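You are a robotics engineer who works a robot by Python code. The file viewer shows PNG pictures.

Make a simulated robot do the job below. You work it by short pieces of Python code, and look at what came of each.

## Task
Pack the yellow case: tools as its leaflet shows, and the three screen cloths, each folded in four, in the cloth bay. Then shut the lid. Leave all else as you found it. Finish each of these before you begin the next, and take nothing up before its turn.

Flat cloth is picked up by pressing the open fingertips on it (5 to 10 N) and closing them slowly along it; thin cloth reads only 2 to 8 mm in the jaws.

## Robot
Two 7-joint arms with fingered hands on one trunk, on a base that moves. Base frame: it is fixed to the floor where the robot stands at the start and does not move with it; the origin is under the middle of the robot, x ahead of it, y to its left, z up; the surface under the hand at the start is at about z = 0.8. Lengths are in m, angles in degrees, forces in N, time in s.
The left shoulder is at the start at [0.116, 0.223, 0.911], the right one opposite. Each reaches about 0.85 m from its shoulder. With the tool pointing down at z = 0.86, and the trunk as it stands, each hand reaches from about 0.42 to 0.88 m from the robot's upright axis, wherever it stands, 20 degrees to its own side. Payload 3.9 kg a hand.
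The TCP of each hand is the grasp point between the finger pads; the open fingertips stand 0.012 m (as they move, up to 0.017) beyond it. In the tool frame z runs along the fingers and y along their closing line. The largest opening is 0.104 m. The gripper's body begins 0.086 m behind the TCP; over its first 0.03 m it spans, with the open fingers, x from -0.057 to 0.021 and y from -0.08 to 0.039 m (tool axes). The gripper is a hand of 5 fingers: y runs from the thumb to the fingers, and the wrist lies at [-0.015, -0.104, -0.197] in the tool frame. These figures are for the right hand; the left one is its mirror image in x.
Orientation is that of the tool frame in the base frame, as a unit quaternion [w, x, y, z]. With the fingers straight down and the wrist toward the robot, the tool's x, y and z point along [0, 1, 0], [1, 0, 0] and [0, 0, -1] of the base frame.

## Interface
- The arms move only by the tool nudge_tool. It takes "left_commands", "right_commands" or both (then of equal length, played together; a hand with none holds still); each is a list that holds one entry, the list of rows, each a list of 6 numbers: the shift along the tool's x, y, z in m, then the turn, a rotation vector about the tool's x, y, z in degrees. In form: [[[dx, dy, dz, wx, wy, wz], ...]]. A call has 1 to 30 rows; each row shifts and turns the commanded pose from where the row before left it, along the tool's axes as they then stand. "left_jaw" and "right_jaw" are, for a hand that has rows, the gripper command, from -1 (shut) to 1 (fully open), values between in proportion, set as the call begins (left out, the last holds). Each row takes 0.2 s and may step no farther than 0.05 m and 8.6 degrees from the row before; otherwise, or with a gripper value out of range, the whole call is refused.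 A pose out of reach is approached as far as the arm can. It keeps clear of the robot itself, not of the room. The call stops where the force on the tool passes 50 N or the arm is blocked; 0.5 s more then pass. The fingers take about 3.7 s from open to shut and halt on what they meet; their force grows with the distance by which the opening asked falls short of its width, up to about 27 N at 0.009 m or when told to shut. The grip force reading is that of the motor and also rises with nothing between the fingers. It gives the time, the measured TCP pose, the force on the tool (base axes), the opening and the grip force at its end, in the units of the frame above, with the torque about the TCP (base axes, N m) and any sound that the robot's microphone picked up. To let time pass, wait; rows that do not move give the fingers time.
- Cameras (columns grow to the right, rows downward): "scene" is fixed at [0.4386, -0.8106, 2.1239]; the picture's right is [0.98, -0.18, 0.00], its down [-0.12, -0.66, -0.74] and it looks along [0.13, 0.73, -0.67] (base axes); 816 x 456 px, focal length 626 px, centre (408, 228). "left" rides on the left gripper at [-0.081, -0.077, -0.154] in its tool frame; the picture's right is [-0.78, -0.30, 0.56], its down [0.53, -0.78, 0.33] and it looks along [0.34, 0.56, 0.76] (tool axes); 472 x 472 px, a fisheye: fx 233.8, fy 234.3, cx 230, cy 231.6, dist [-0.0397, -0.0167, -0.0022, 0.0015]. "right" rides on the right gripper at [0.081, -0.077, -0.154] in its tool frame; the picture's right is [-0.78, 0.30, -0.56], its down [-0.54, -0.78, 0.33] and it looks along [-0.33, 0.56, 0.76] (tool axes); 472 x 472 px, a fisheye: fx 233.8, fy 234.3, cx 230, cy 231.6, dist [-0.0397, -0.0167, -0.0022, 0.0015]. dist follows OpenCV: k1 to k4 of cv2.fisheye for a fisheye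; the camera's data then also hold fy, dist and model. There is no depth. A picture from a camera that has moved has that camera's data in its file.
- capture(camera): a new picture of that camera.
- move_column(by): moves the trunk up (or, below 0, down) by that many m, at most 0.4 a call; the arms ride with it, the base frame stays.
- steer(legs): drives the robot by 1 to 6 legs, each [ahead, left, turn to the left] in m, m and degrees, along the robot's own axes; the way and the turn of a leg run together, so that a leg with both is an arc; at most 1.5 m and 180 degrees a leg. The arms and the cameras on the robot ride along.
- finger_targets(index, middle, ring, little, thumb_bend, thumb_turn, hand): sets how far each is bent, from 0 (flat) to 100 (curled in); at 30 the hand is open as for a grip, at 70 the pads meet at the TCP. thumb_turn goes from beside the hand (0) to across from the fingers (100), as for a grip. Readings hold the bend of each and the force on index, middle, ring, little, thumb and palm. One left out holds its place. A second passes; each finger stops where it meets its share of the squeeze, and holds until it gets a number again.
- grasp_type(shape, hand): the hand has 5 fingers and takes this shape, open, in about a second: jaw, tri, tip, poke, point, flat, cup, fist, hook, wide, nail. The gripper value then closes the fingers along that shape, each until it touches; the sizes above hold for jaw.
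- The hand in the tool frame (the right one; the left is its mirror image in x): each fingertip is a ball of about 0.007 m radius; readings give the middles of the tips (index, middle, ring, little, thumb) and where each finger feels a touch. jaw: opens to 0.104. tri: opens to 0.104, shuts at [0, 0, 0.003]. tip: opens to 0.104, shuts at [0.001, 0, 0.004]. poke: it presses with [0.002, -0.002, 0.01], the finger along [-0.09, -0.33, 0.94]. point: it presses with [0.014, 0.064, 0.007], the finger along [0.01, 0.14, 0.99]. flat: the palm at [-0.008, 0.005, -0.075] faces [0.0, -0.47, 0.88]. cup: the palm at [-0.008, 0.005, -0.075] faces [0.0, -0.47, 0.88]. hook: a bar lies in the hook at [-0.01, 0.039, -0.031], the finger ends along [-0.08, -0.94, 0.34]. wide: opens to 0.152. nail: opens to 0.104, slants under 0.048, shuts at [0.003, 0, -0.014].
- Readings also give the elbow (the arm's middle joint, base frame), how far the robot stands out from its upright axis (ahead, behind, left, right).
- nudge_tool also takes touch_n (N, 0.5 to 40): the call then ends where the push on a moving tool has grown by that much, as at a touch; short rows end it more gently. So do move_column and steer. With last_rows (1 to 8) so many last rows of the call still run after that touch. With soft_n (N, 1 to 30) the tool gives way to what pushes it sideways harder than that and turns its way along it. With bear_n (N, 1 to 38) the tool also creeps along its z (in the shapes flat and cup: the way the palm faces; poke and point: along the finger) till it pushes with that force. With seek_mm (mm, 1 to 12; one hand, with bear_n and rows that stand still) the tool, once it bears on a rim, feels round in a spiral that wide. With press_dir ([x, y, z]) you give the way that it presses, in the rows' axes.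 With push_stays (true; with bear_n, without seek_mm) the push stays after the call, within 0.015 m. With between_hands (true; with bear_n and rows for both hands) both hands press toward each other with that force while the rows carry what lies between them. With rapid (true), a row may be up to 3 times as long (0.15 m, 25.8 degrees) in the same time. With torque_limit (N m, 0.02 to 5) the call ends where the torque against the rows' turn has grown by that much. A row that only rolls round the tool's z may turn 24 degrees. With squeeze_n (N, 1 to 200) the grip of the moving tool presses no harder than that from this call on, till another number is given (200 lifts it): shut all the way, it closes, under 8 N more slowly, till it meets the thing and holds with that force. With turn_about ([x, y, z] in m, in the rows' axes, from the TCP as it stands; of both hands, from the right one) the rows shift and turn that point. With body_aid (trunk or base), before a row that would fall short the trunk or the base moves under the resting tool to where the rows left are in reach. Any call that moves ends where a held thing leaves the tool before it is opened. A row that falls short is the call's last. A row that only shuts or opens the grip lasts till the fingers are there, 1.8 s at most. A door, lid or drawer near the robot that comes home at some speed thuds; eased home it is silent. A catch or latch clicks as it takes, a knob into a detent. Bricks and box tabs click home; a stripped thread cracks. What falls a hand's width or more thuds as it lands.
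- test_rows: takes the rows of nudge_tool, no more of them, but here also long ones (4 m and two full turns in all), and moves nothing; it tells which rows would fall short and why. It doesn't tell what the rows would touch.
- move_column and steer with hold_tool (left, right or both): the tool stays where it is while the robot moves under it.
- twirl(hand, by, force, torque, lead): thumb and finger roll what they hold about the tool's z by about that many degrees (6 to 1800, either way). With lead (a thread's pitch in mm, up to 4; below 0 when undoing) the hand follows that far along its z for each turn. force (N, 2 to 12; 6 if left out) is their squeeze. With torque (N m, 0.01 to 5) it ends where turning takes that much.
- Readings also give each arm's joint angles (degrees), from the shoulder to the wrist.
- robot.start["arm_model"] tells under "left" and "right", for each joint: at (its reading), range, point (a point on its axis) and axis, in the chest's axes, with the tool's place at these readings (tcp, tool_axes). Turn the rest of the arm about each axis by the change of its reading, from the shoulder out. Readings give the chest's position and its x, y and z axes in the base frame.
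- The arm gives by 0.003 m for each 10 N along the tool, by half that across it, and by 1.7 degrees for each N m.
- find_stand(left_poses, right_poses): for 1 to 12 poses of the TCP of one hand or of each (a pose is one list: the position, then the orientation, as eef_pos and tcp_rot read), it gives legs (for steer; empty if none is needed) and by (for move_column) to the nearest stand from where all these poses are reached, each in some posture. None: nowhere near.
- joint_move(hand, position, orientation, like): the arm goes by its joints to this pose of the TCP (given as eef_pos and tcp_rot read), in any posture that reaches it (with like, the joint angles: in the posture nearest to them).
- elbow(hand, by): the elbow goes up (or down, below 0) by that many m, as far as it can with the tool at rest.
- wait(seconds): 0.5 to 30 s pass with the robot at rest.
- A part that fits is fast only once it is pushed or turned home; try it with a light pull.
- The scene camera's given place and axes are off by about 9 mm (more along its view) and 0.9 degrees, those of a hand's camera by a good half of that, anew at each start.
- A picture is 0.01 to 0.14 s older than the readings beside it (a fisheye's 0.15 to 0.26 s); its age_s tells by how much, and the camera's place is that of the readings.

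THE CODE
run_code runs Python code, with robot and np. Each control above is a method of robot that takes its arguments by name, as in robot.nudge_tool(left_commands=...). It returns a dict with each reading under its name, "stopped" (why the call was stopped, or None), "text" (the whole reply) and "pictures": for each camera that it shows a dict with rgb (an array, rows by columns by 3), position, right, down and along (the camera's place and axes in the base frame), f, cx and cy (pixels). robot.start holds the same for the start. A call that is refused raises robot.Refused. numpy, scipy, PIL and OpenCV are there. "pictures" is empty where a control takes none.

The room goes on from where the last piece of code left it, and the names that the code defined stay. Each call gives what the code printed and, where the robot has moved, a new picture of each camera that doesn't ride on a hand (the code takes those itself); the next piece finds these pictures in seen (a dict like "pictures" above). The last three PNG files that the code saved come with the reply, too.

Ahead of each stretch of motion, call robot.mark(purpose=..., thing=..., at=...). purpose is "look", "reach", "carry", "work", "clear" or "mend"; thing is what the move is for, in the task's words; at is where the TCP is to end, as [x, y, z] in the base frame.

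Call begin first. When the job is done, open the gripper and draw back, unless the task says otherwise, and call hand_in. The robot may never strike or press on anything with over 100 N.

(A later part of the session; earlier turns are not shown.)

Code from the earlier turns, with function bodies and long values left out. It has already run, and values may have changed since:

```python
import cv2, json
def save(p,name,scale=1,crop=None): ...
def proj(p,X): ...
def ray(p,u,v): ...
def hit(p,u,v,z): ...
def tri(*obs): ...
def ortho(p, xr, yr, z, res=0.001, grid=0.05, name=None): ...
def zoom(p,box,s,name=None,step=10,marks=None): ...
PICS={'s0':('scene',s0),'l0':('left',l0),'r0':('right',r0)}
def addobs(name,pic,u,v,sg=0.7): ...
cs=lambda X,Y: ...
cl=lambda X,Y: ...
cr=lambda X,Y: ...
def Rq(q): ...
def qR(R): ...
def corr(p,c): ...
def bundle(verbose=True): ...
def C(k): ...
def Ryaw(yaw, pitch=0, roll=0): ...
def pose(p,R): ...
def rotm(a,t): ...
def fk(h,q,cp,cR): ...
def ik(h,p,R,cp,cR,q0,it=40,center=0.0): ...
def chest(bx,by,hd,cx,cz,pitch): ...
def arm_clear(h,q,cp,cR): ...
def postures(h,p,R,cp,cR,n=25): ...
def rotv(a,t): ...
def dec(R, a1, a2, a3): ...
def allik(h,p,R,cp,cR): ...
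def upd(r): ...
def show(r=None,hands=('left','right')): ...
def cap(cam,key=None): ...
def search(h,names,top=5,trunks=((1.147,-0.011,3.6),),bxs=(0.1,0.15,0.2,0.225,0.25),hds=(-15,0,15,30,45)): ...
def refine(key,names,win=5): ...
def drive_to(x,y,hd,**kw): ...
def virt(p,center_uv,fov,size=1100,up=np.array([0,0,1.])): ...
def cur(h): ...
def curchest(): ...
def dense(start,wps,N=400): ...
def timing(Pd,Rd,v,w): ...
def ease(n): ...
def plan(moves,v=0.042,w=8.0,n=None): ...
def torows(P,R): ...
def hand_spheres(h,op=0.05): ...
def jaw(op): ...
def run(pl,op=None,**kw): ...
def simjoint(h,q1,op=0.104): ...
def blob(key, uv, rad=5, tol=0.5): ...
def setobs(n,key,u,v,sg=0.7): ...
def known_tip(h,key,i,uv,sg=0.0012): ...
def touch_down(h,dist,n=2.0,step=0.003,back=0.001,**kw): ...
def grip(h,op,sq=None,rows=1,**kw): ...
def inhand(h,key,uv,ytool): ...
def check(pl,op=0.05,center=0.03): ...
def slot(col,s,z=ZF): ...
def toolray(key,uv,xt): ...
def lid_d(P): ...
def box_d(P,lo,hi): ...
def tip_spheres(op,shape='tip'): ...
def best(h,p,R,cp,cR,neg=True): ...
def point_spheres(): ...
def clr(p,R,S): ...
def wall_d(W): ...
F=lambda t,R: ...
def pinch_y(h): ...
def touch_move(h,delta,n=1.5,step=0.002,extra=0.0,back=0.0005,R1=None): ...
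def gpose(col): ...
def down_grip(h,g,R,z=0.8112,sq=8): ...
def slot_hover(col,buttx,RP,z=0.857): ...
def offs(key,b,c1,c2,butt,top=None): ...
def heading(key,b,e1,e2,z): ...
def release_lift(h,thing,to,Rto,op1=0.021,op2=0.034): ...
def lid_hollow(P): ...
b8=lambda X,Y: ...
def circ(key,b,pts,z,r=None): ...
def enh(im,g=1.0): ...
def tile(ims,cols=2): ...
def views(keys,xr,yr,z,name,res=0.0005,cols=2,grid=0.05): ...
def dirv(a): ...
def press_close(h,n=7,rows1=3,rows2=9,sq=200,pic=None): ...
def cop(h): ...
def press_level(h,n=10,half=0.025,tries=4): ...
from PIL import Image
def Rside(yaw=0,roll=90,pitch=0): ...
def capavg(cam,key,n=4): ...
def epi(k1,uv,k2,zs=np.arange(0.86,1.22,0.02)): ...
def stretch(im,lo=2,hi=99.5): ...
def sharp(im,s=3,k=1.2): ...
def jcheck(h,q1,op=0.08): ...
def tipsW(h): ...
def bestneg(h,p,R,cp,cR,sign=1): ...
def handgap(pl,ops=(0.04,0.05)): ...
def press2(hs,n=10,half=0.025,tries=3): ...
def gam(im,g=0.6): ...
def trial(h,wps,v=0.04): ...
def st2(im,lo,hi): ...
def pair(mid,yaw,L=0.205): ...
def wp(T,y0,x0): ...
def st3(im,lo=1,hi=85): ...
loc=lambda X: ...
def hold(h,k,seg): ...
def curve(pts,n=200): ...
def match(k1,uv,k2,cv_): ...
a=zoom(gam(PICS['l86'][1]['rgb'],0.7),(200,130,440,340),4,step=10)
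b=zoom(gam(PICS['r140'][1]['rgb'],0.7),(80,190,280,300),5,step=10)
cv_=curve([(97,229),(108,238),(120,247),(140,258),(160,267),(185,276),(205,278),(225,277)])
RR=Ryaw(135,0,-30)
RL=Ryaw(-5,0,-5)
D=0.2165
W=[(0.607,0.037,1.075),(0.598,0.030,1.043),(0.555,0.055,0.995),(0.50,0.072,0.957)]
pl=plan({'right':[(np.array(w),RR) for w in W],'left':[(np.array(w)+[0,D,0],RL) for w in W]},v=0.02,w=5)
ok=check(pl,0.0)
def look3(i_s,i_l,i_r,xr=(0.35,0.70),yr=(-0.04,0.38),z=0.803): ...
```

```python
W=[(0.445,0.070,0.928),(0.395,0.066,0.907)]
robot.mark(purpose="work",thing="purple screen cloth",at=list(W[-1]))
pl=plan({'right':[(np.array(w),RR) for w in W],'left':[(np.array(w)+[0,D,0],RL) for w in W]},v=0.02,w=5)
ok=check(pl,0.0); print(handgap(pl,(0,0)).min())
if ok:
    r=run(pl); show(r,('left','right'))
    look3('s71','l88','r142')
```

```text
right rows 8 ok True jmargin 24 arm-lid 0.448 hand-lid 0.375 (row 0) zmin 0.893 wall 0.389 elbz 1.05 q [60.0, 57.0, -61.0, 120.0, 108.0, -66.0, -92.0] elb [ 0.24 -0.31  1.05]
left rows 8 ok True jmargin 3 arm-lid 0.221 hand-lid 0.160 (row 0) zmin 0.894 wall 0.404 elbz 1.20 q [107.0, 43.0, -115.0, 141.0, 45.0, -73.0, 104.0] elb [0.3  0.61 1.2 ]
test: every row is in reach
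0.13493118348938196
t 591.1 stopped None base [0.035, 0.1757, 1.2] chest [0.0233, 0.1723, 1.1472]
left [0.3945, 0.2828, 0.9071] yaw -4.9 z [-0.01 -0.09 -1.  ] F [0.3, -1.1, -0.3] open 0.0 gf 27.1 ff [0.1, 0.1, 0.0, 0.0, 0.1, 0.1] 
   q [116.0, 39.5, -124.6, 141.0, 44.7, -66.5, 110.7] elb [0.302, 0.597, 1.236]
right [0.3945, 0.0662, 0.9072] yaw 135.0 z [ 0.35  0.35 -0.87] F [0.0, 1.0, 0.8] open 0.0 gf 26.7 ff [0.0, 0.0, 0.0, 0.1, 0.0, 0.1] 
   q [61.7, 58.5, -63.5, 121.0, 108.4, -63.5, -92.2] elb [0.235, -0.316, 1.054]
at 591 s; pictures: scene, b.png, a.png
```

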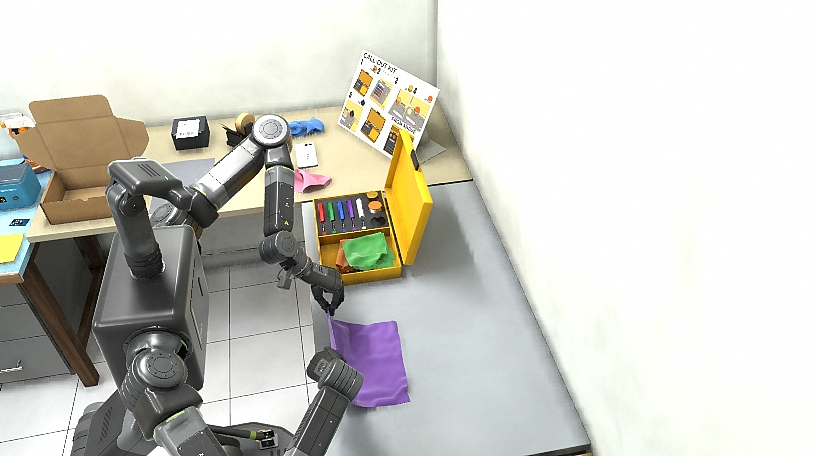

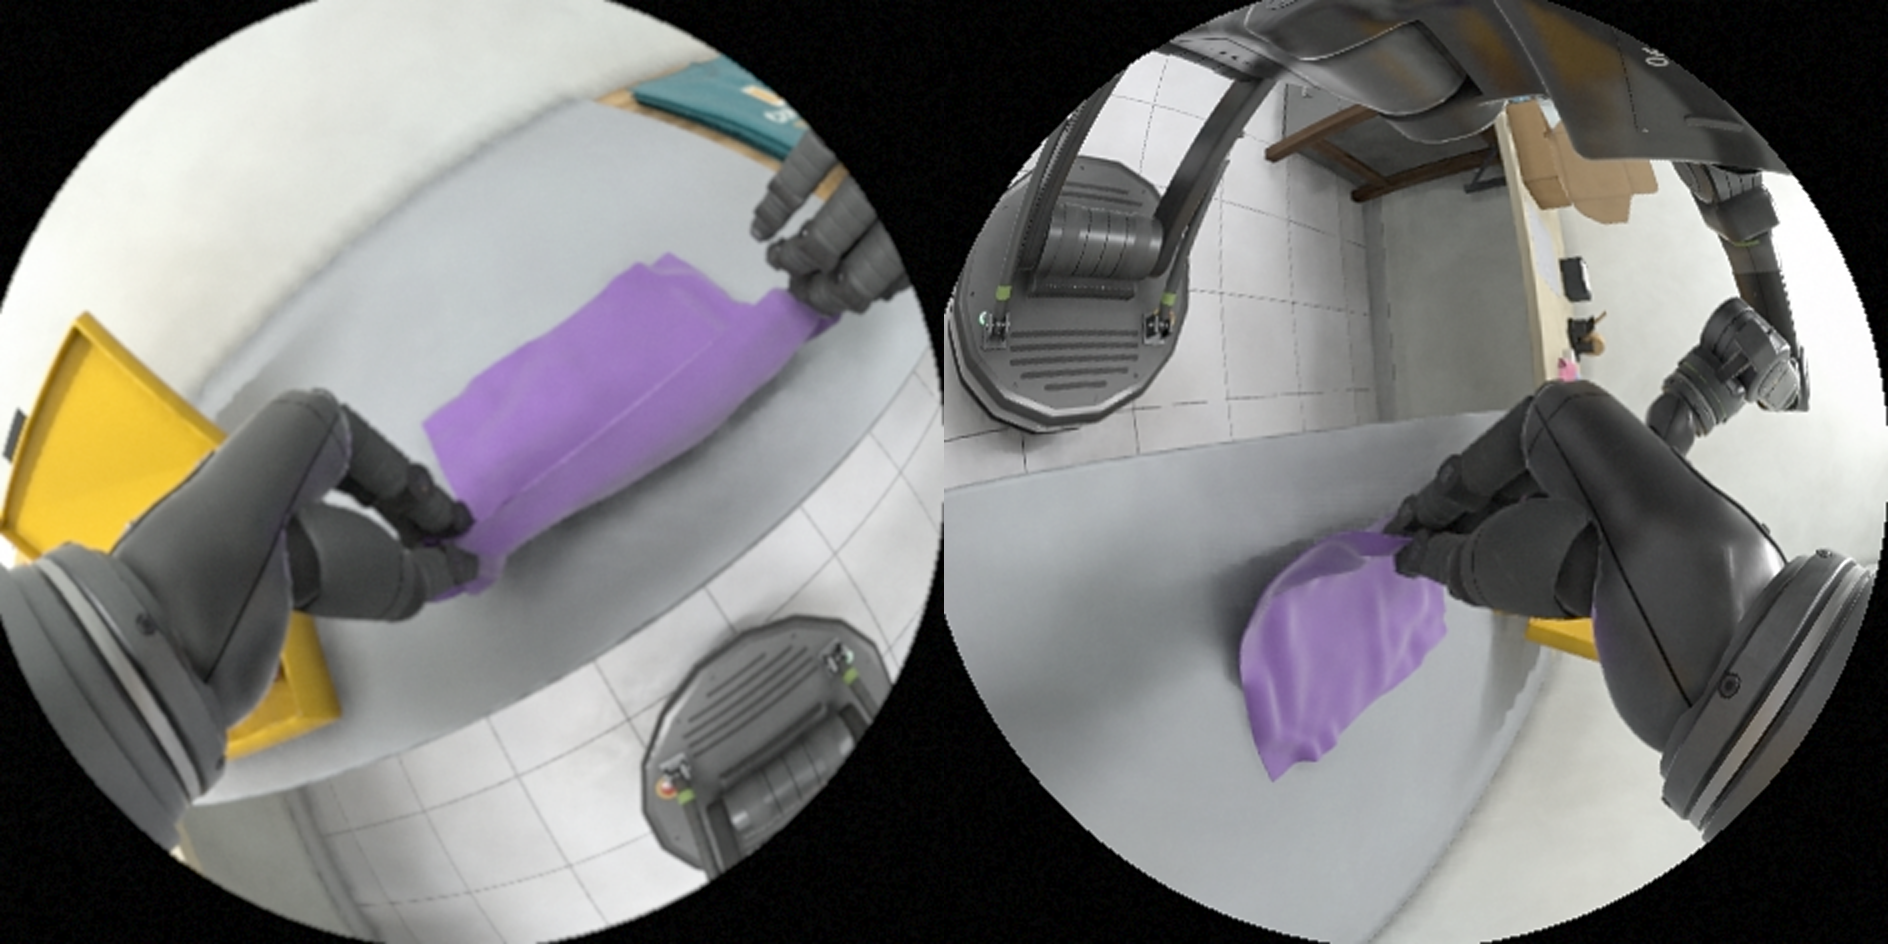

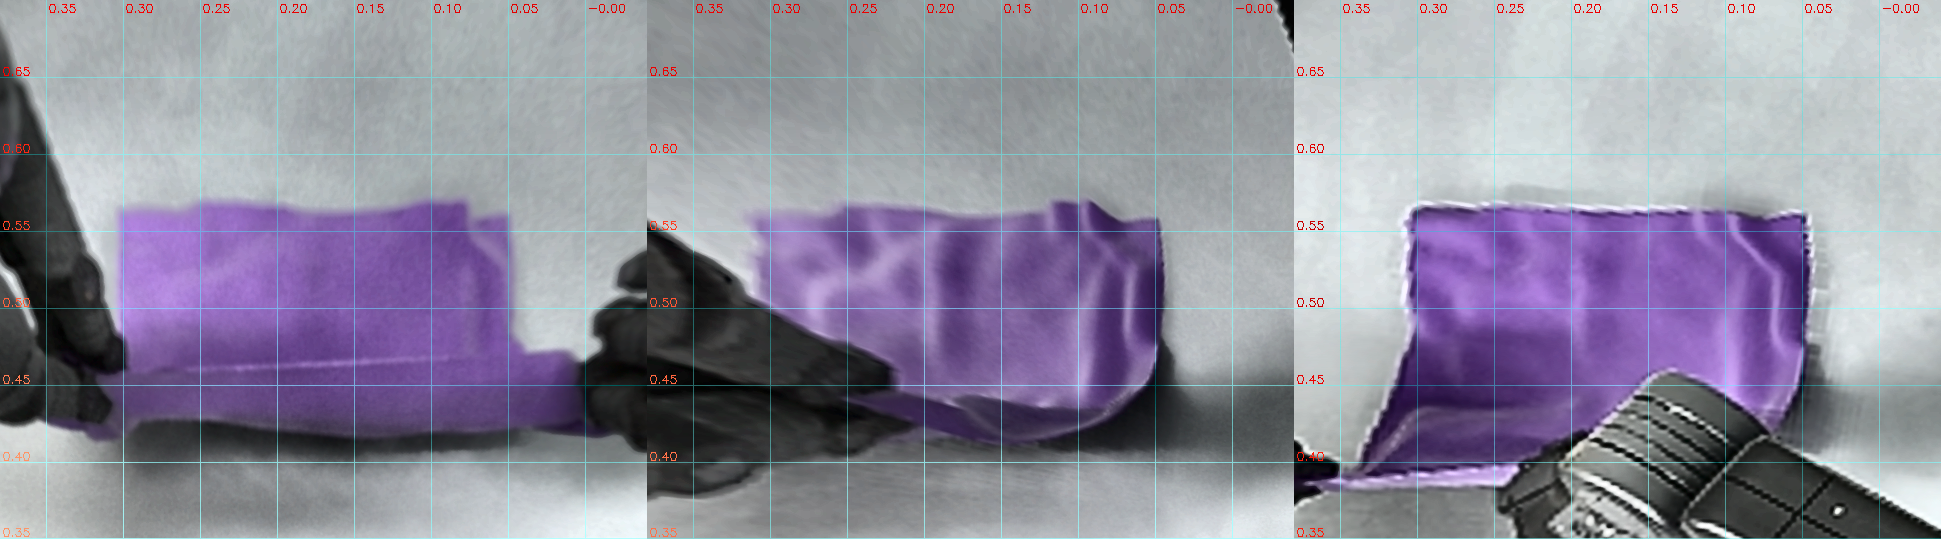

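```python
W=[(0.45,0.066,0.897),(0.503,0.066,0.865),(0.532,0.066,0.834)]
robot.mark(purpose="work",thing="purple screen cloth",at=list(W[-1]))
RL2=Ryaw(-5,8,-5)
pl=plan({'right':[(np.array(w),RR) for w in W],'left':[(np.array(w)+[0.001*i,D+0.0005,0],R_) for i,(w,R_) in enumerate(zip(W,(RL,Ryaw(-5,4,-5),RL2)))]},v=0.018,w=5)
ok=check(pl,0.0); print(handgap(pl,(0,0)).min(), RL2[:,2])
if ok:
    r=run(pl); show(r,('left','right'))
    look3('s72','l89','r143')
```

```text
right rows 11 ok True jmargin 24 arm-lid 0.436 hand-lid 0.363 (row 11) zmin 0.820 wall 0.357 elbz 1.01 q [61.0, 39.0, -62.0, 83.0, 107.0, -73.0, -113.0] elb [ 0.3  -0.24  1.01]
left rows 11 ok True jmargin 3 arm-lid 0.163 hand-lid 0.130 (row 11) zmin 0.820 wall 0.362 elbz 1.15 q [96.0, 35.0, -112.0, 104.0, 58.0, -54.0, 77.0] elb [0.33 0.57 1.15]
test: every row is in reach
0.13150887394851332 [-0.1461657  -0.07384939 -0.9864998 ]
t 594.3 stopped None base [0.035, 0.1757, 1.2] chest [0.0242, 0.1723, 1.1481]
left [0.5337, 0.2826, 0.8337] yaw -5.9 z [-0.15 -0.07 -0.99] F [0.3, -1.1, -0.3] open 0.0 gf 27.0 ff [0.0, 0.0, 0.1, 0.0, 0.0, 0.1] 
   q [105.1, 31.1, -124.8, 103.5, 61.0, -46.1, 83.4] elb [0.34, 0.558, 1.193]
right [0.5324, 0.0661, 0.8334] yaw 134.8 z [ 0.35  0.35 -0.87] F [0.0, 0.6, 0.9] open 0.0 gf 27.0 ff [0.2, 0.0, 0.1, 0.1, 0.1, 0.0] 
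   q [62.6, 40.8, -65.9, 83.7, 109.8, -70.4, -113.7] elb [0.298, -0.245, 1.02]
at 594 s; pictures: scene, b.png, a.png
```

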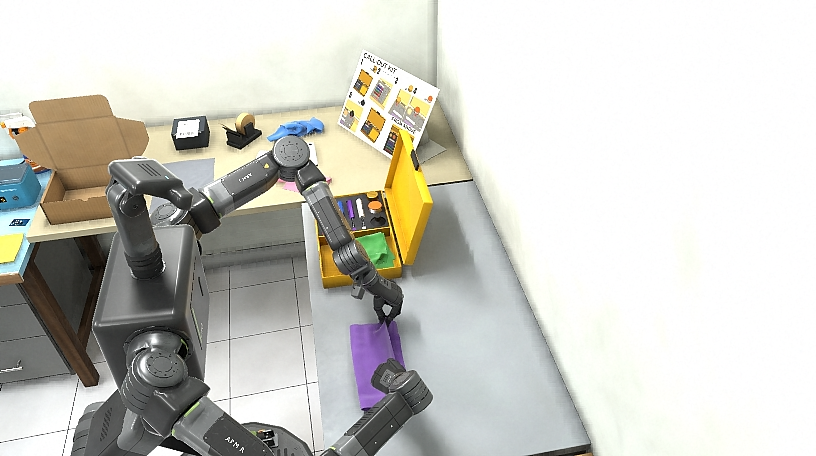

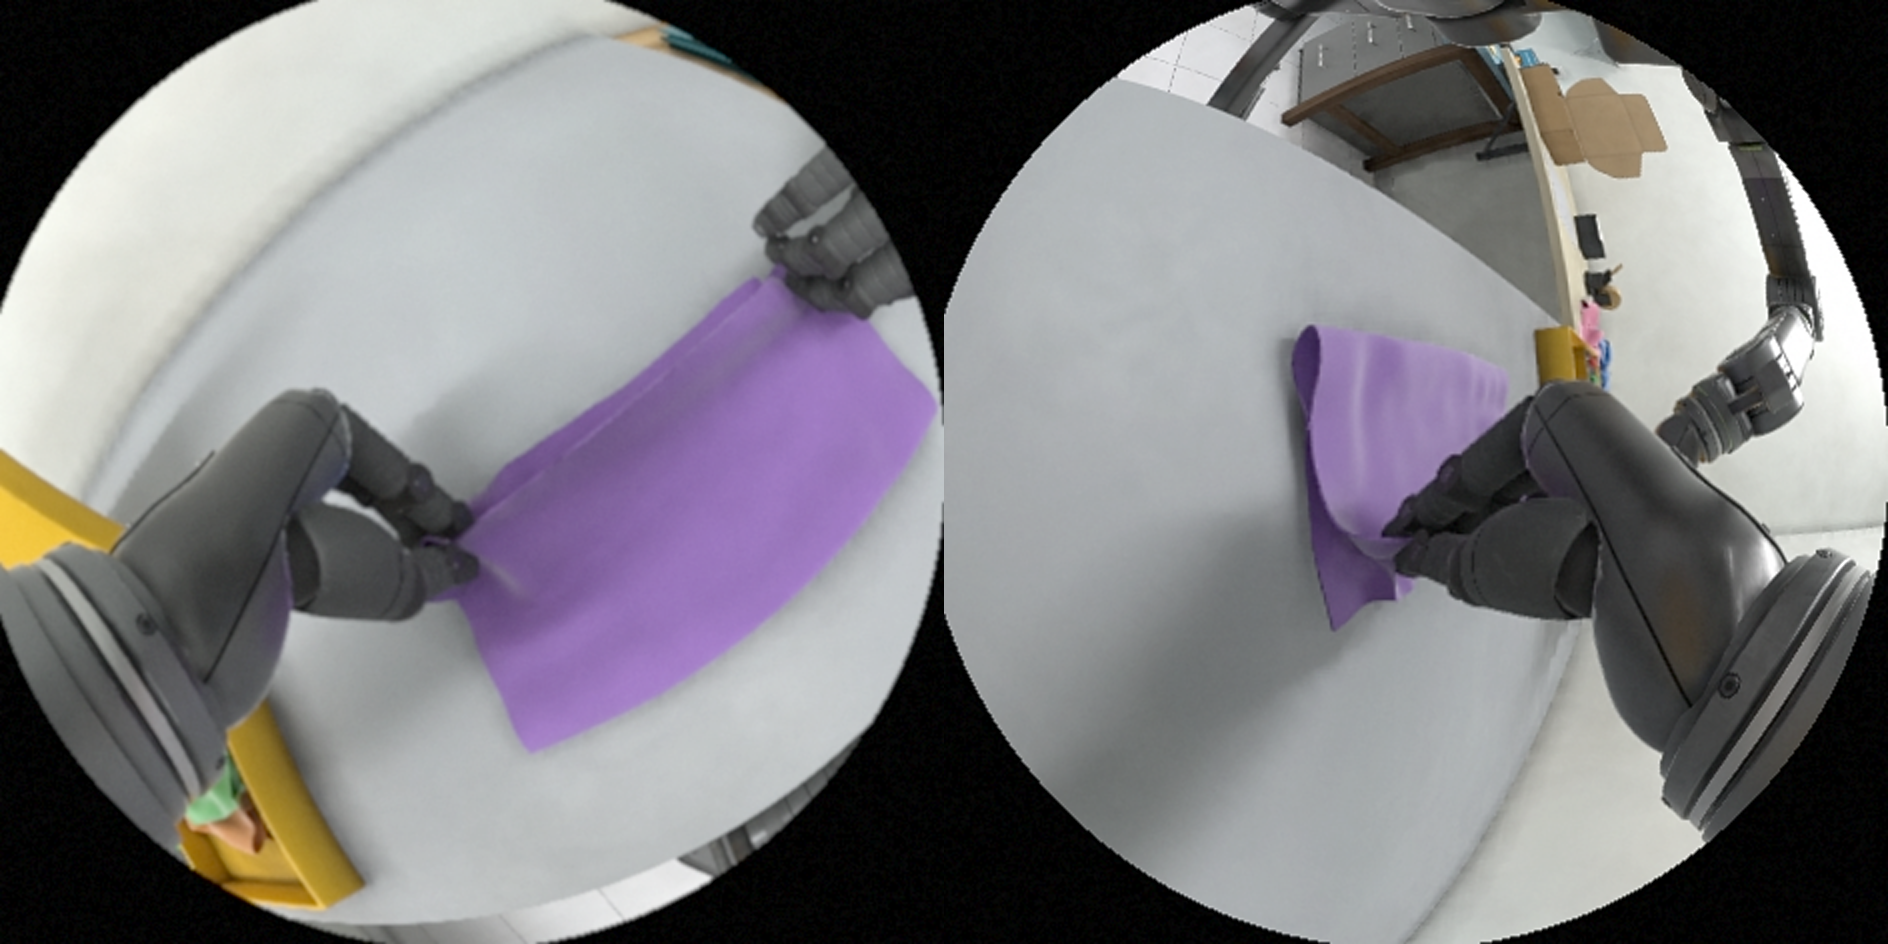

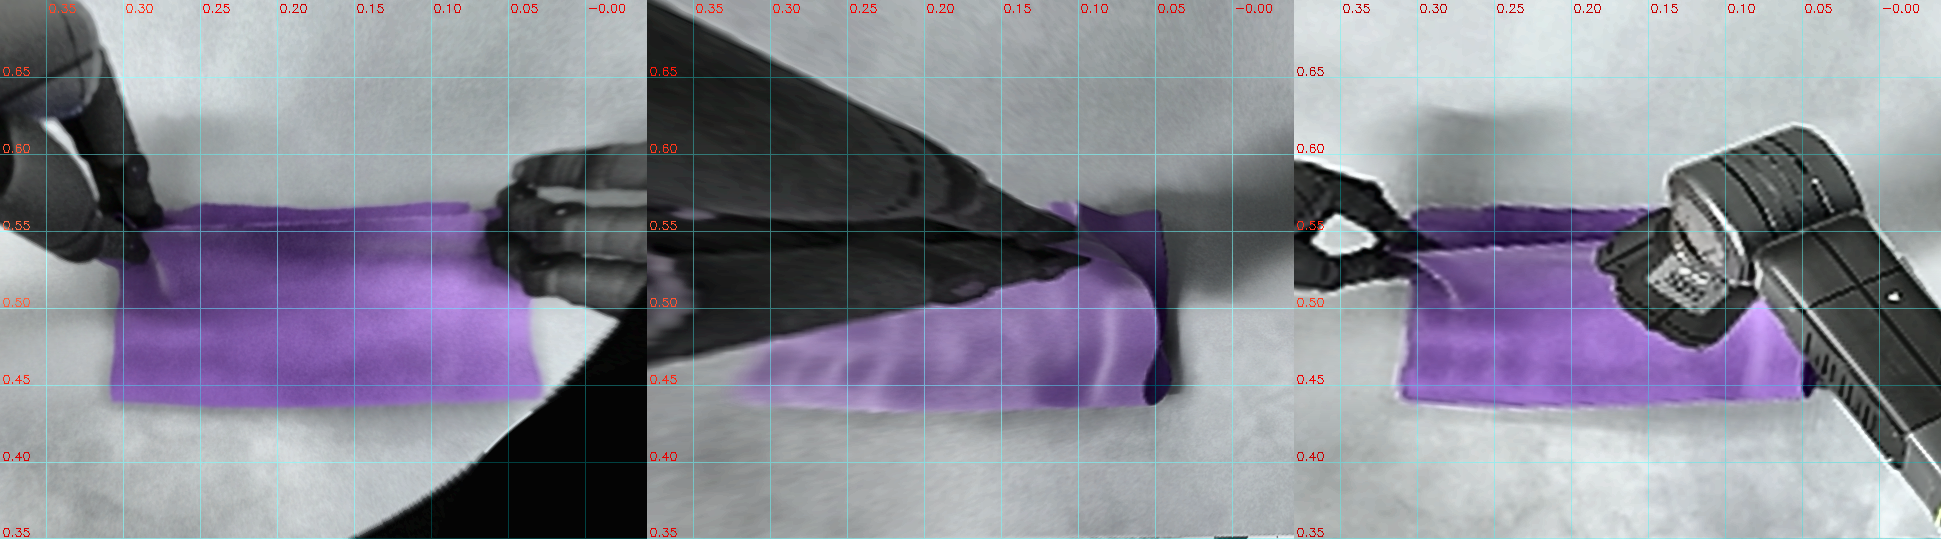

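```python
robot.mark(purpose="clear",thing="purple screen cloth",at=[0.555,0.283,0.885])
pl=plan({'right':[(np.array([0.535,0.066,0.828]),RR)],'left':[(np.array([0.537,0.283,0.828]),RL2)]},v=0.01,w=5)
r=run(pl)
r=upd(robot.nudge_tool(left_commands=[[[0]*6]*4],right_commands=[[[0]*6]*4],left_jaw=jaw(0.026),right_jaw=jaw(0.026)))
show(r,('left','right'))
pl=plan({'right':[(np.array([0.545,0.062,0.85]),RR),(np.array([0.575,0.02,0.885]),RR),(np.array([0.60,-0.03,0.90]),RR)],
         'left':[(np.array([0.545,0.283,0.85]),RL2),(np.array([0.545,0.27,0.885]),Ryaw(-15,4,-3)),(np.array([0.53,0.245,0.90]),Ryaw(-35,0,0))]},v=0.025,w=6)
ok=check(pl,0.026); print(handgap(pl,(0.026,0.026)).min())
if ok:
    r=run(pl); show(r,('left','right'))
    look3('s73','l90','r144')
```

```text
t 596.7 stopped None base [0.035, 0.1757, 1.2] chest [0.0242, 0.1724, 1.1481]
left [0.5377, 0.2837, 0.8276] yaw -5.9 z [-0.14 -0.08 -0.99] F [0.5, 0.3, 0.0] open 0.0268 gf 0.1 ff [0.1, 0.0, 0.0, 0.0, 0.0, 0.1] 
   q [104.1, 31.0, -124.8, 102.6, 59.7, -45.6, 83.8] elb [0.341, 0.557, 1.188]
right [0.5344, 0.0656, 0.8283] yaw 135.0 z [ 0.35  0.36 -0.87] F [0.1, -0.1, 0.7] open 0.0283 gf 0.2 ff [0.1, 0.0, 0.1, 0.0, 0.0, 0.0] 
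   q [62.3, 40.4, -65.9, 82.8, 109.7, -70.3, -114.6] elb [0.298, -0.243, 1.018]
right rows 8 ok True jmargin 25 arm-lid 0.436 hand-lid 0.358 (row 0) zmin 0.814 wall 0.289 elbz 1.02 q [72.0, 39.0, -58.0, 61.0, 112.0, -90.0, -125.0] elb [ 0.32 -0.24  1.06]
left rows 8 ok True jmargin 24 arm-lid 0.158 hand-lid 0.127 (row 1) zmin 0.812 wall 0.342 elbz 1.18 q [104.0, 36.0, -112.0, 108.0, 65.0, -44.0, 49.0] elb [0.33 0.58 1.19]
test: every row is in reach
0.13302423599274465
t 598.7 stopped None base [0.035, 0.1757, 1.2] chest [0.0243, 0.172, 1.1489]
left [0.53, 0.2445, 0.9003] yaw -35.0 z [-0.    0.01 -1.  ] F [0.1, 0.1, 0.0] open 0.0268 gf 0.1 ff [0.1, 0.1, 0.0, 0.1, 0.0, 0.0] 
   q [113.3, 31.3, -124.5, 107.6, 66.4, -35.6, 55.6] elb [0.329, 0.558, 1.235]
right [0.6011, -0.0303, 0.8996] yaw 135.0 z [ 0.35  0.35 -0.87] F [-0.1, 0.0, 0.6] open 0.0283 gf 0.1 ff [0.0, 0.0, 0.0, 0.0, 0.0, 0.0] 
   q [72.1, 39.4, -60.6, 61.3, 114.0, -89.1, -125.5] elb [0.32, -0.239, 1.06]
at 599 s; pictures: scene, b.png, a.png
```

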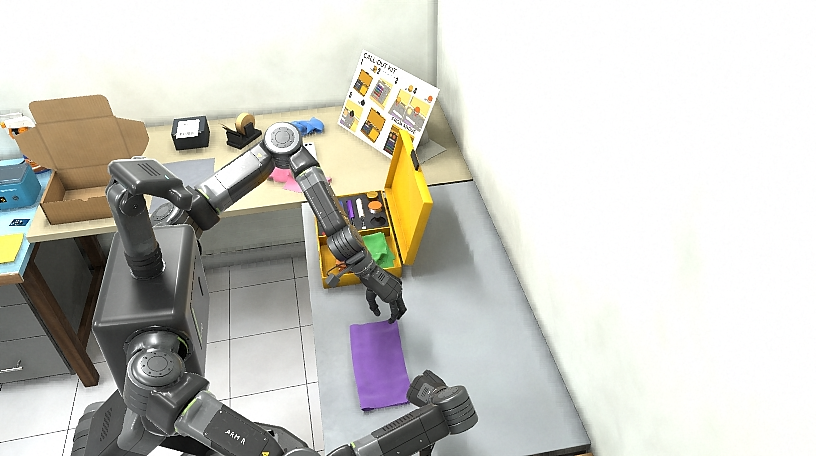

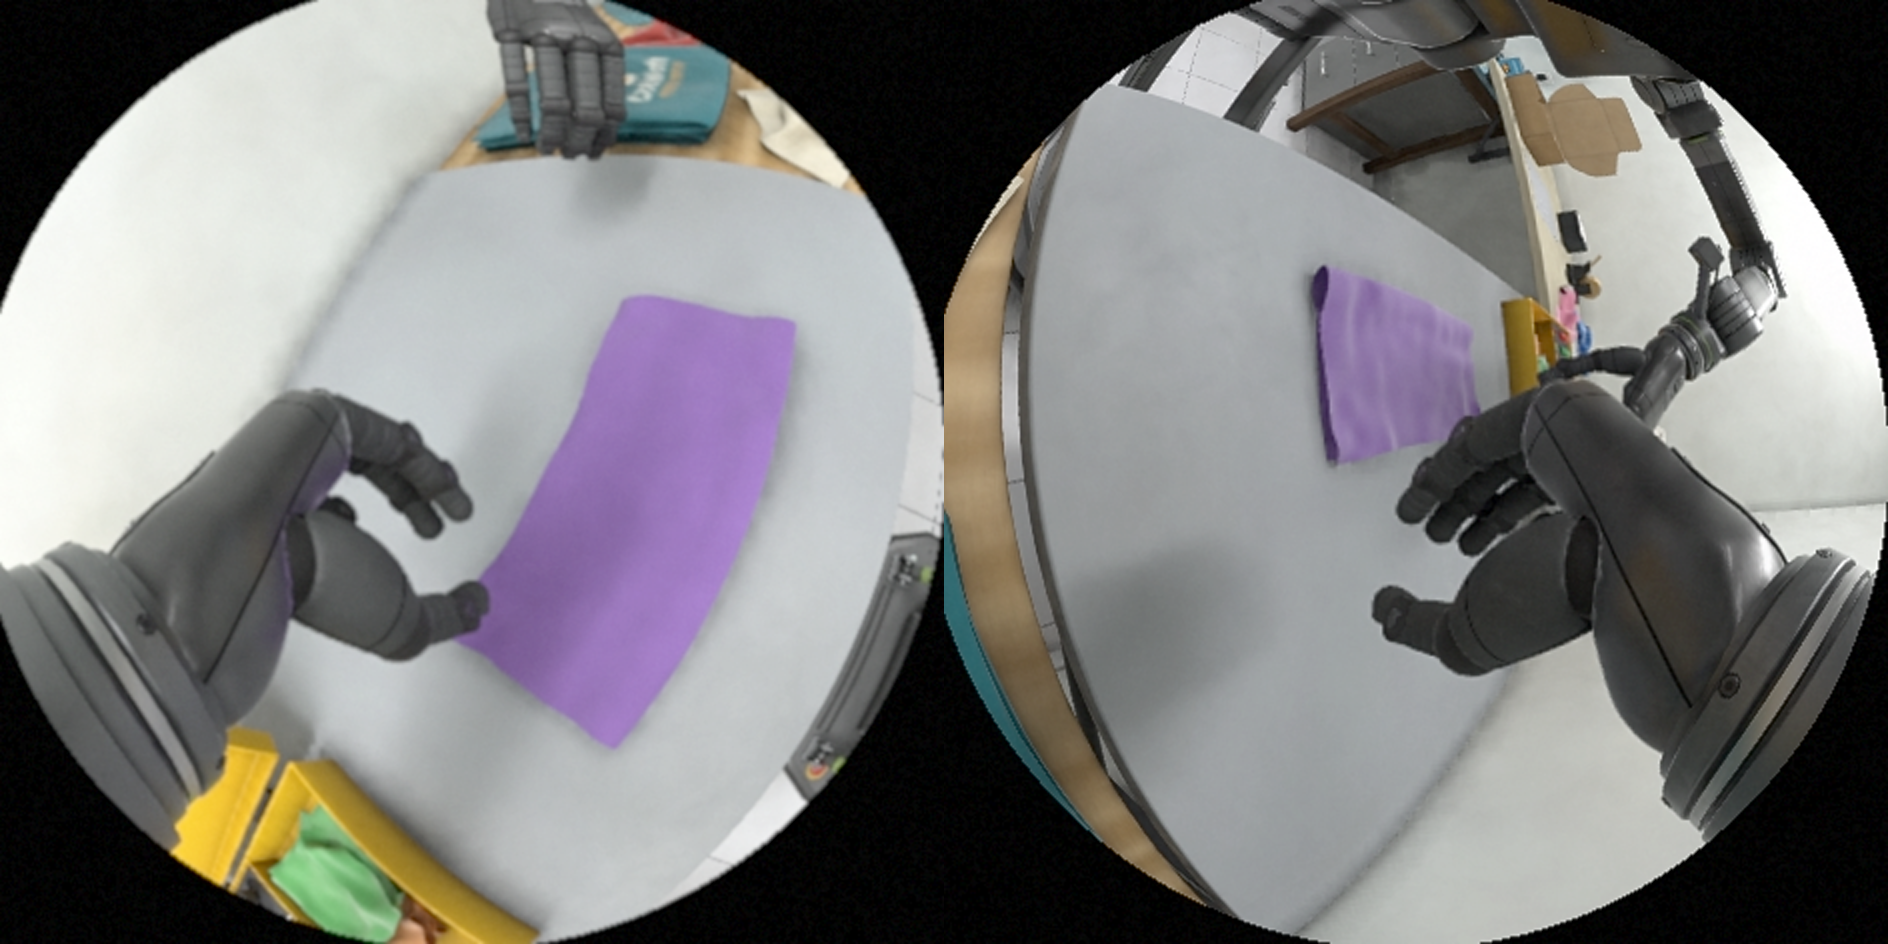

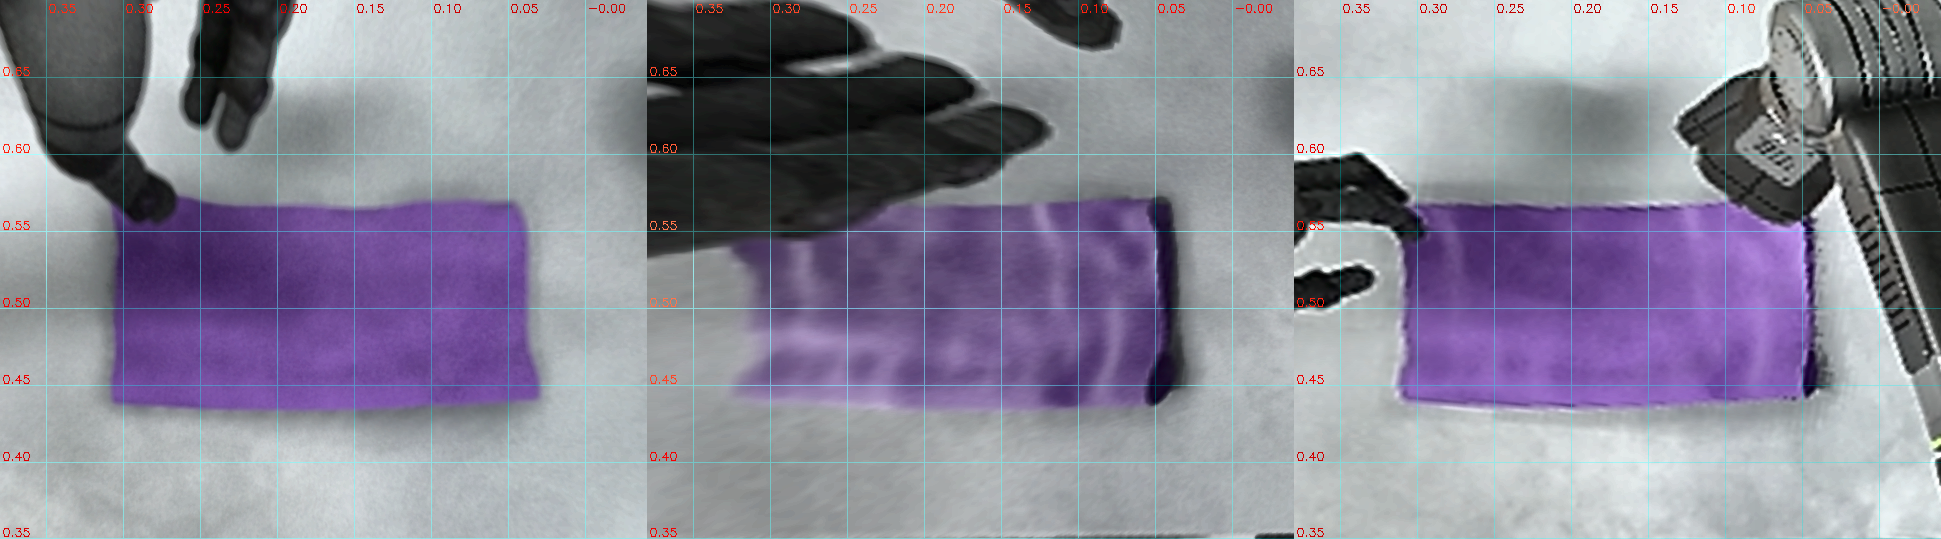

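```python
robot.mark(purpose="reach",thing="purple screen cloth",at=[0.501,0.175,0.83])
pl=plan({'left':[(np.array([0.51,0.20,0.885]),Ryaw(-70,0,0)),(np.array([0.501,0.175,0.85]),Ryaw(-90,0,0)),(np.array([0.501,0.175,0.832]),Ryaw(-90,0,0))]},v=0.035,w=8)
ok=check(pl,0.04)
if ok:
    r=run(pl,op=0.04); show(r,('left',)); print(tipsW('left'))
    look3('s74','l91','r145')
```

```text
left rows 9 ok True jmargin 24 arm-lid 0.175 hand-lid 0.185 (row 9) zmin 0.820 wall 0.349 elbz 1.11 q [87.0, 26.0, -101.0, 87.0, 109.0, -45.0, -42.0] elb [0.35 0.53 1.11]
test: every row is in reach
t 601.0 stopped None base [0.035, 0.1757, 1.2] chest [0.0246, 0.1719, 1.1482]
left [0.5011, 0.1746, 0.8324] yaw -90.0 z [ 0.  0. -1.] F [0.5, -0.3, -0.8] open 0.0395 gf 0.0 ff [0.0, 0.0, 0.0, 0.1, 0.1, 0.0] 
   q [90.7, 24.9, -106.8, 87.2, 113.6, -41.0, -43.0] elb [0.36, 0.523, 1.126]
[[0.49221367 0.1475     0.82896443]
 [0.51061792 0.1467     0.82793804]
 [0.525475   0.1817     0.88869795]
 [0.53755251 0.1826     0.89434631]
 [0.500814   0.2027     0.82889883]]
at 601 s; pictures: scene, b.png, a.png
```

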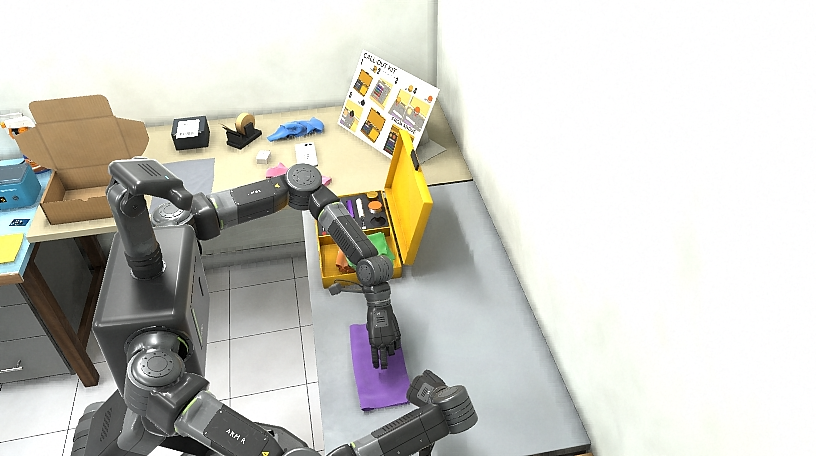

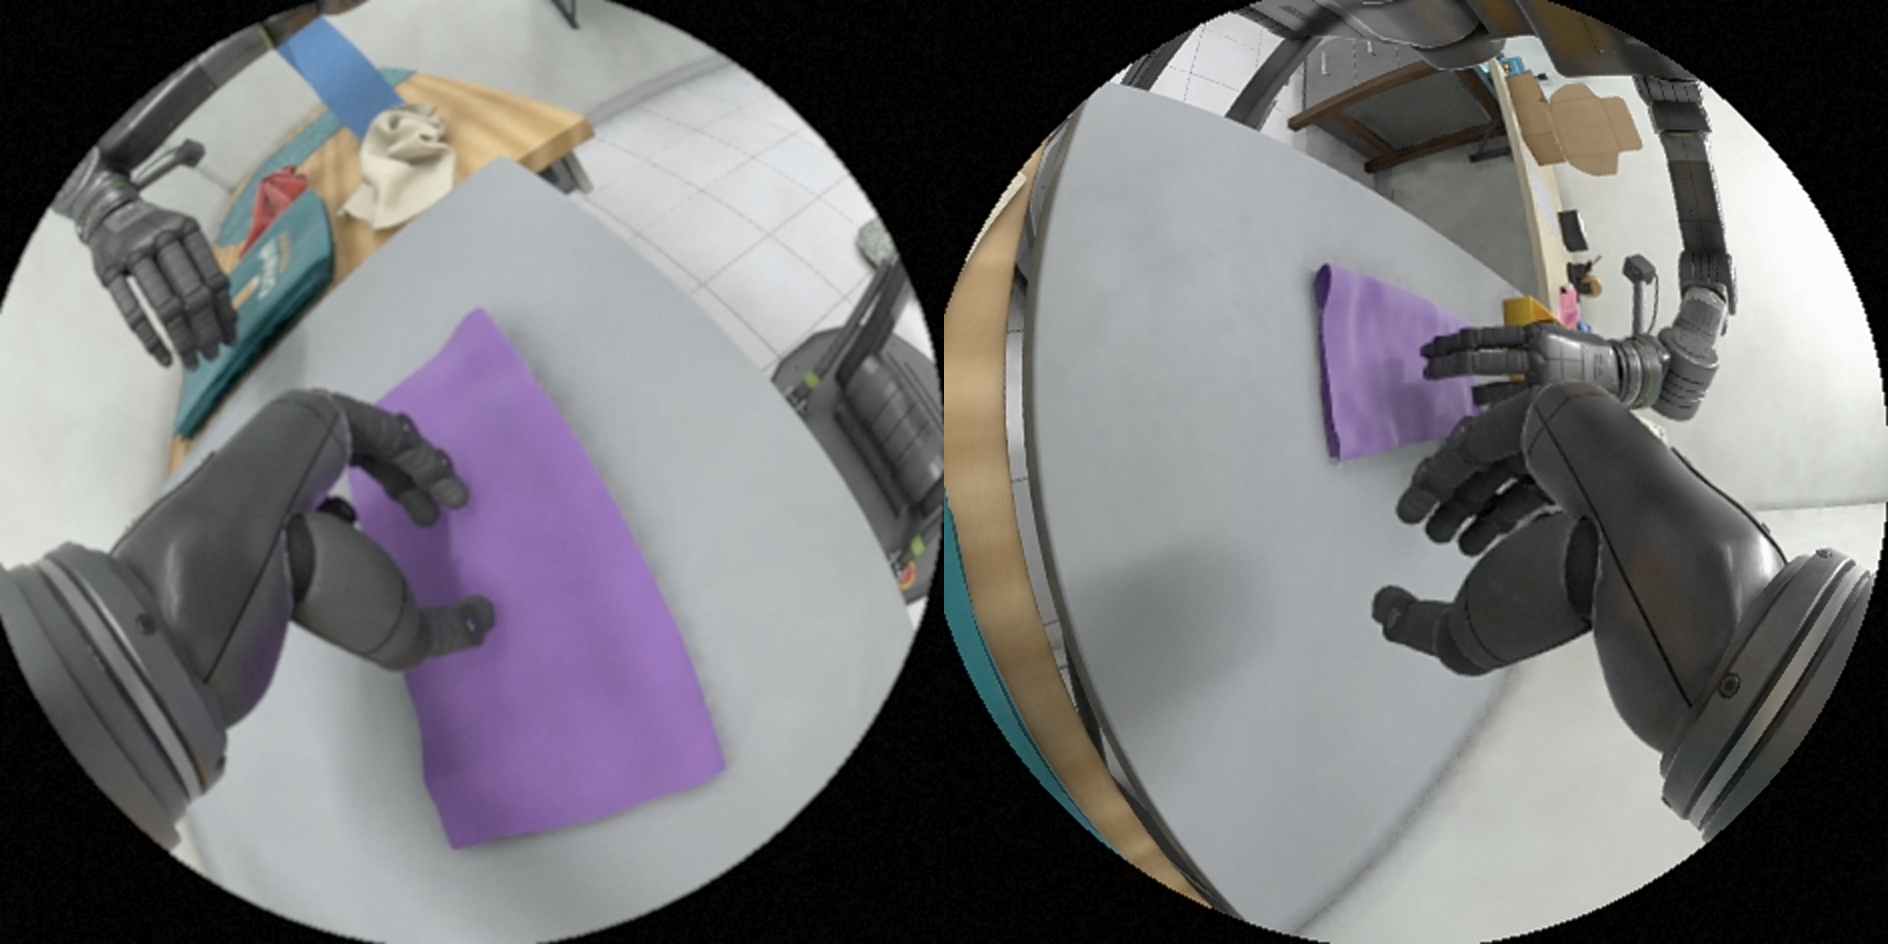

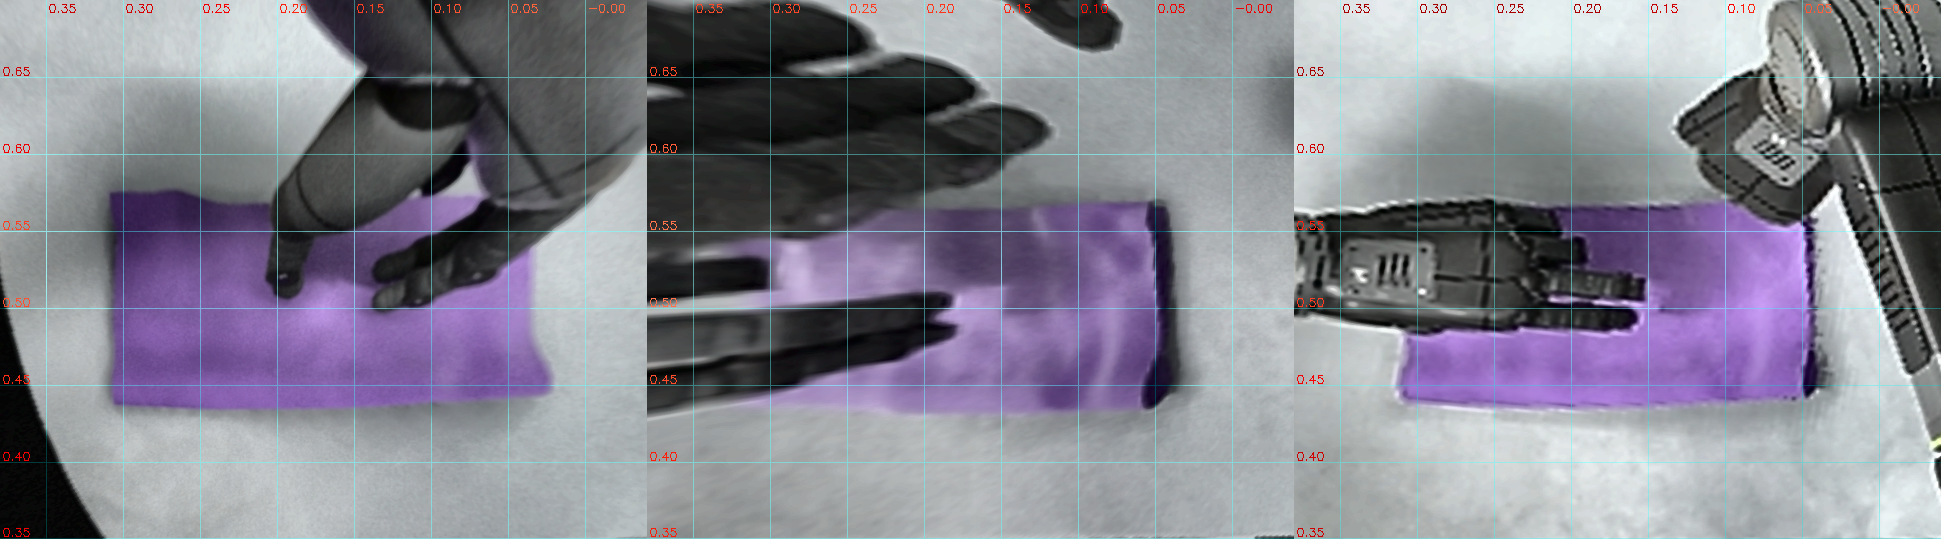

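```python
robot.mark(purpose="reach",thing="purple screen cloth",at=[0.501,0.175,0.812])
r=touch_move('left',[0,0,-0.024],n=2.0,step=0.003,back=0); show(r,('left',))
r=upd(robot.nudge_tool(left_commands=[[[0]*6]*3],bear_n=10)); show(r,('left',)); print(cop('left'), tipsW('left')[[0,1,4]])
```

```text
t 603.2 stopped stopped in row 8 (left hand): the force on the tool changed by as much as was asked; the commanded pose now lies on the row's line, as far along as the tool got base [0.035, 0.1757, 1.2] chest [0.0246, 0.1718, 1.1482]
left [0.5016, 0.1747, 0.8134] yaw -89.9 z [ 0.  0. -1.] F [0.3, -0.4, 0.4] open 0.0398 gf 0.0 ff [0.1, 0.0, 0.0, 0.0, 0.0, 0.0] 
   q [88.2, 24.5, -106.7, 85.7, 112.6, -40.2, -44.2] elb [0.359, 0.521, 1.113]
t 604.3 stopped None base [0.035, 0.1757, 1.2] chest [0.0233, 0.172, 1.1483]
left [0.5017, 0.174, 0.8129] yaw -89.8 z [ 0.01 -0.   -1.  ] F [-0.2, 0.4, 11.4] open 0.0398 gf 4.4 ff [0.0, 0.0, 0.1, 0.0, 0.0, 0.0] 
   q [88.0, 24.3, -106.5, 85.4, 112.4, -40.1, -44.2] elb [0.359, 0.52, 1.111]
(np.float64(0.0038463180208230755), np.float64(-0.00778375326642137), np.float64(11.40176797524835)) [[0.49292888 0.14685786 0.80950123]
 [0.51052722 0.14722836 0.80960615]
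 [0.50170998 0.20149357 0.80954534]]
at 604 s; pictures: scene
```

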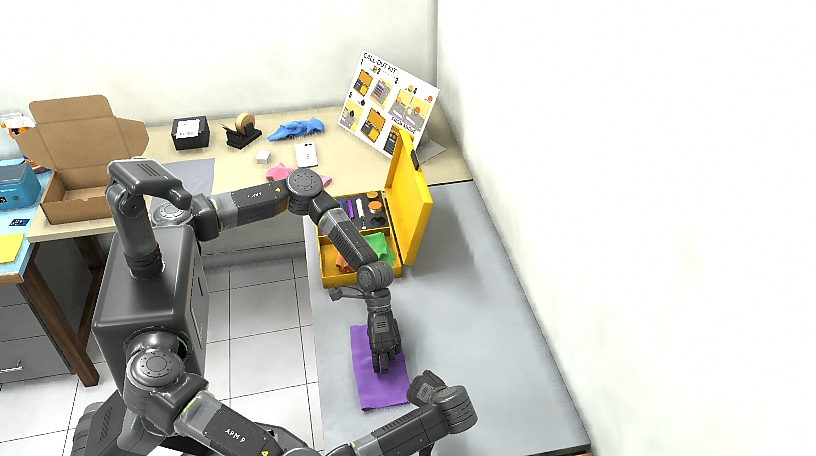

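```python
robot.mark(purpose="work",thing="purple screen cloth",at=[0.501,0.175,0.813])
r=upd(robot.nudge_tool(left_commands=[[[0]*6]*9],left_jaw=-1,bear_n=10)); show(r,('left',)); print(cop('left'), tipsW('left')[[0,1,4]])
look3('s75','l92','r146')
```

```text
t 607.5 stopped None base [0.035, 0.1757, 1.2] chest [0.0238, 0.1718, 1.1483]
left [0.5028, 0.1735, 0.8125] yaw -89.7 z [ 0.01 -0.01 -1.  ] F [1.4, 0.8, 10.4] open 0.0029 gf 26.8 ff [0.1, 0.1, 0.1, 0.0, 0.0, 0.1] 
   q [87.6, 24.4, -106.2, 85.2, 112.4, -40.1, -44.4] elb [0.359, 0.52, 1.11]
(np.float64(0.013188160909953749), np.float64(-0.012205652211178503), np.float64(10.397432087309033)) [[0.49068489 0.16329509 0.80850827]
 [0.51362596 0.17025644 0.81149105]
 [0.49850308 0.17168456 0.81378867]]
at 607 s; pictures: scene, b.png, a.png
```

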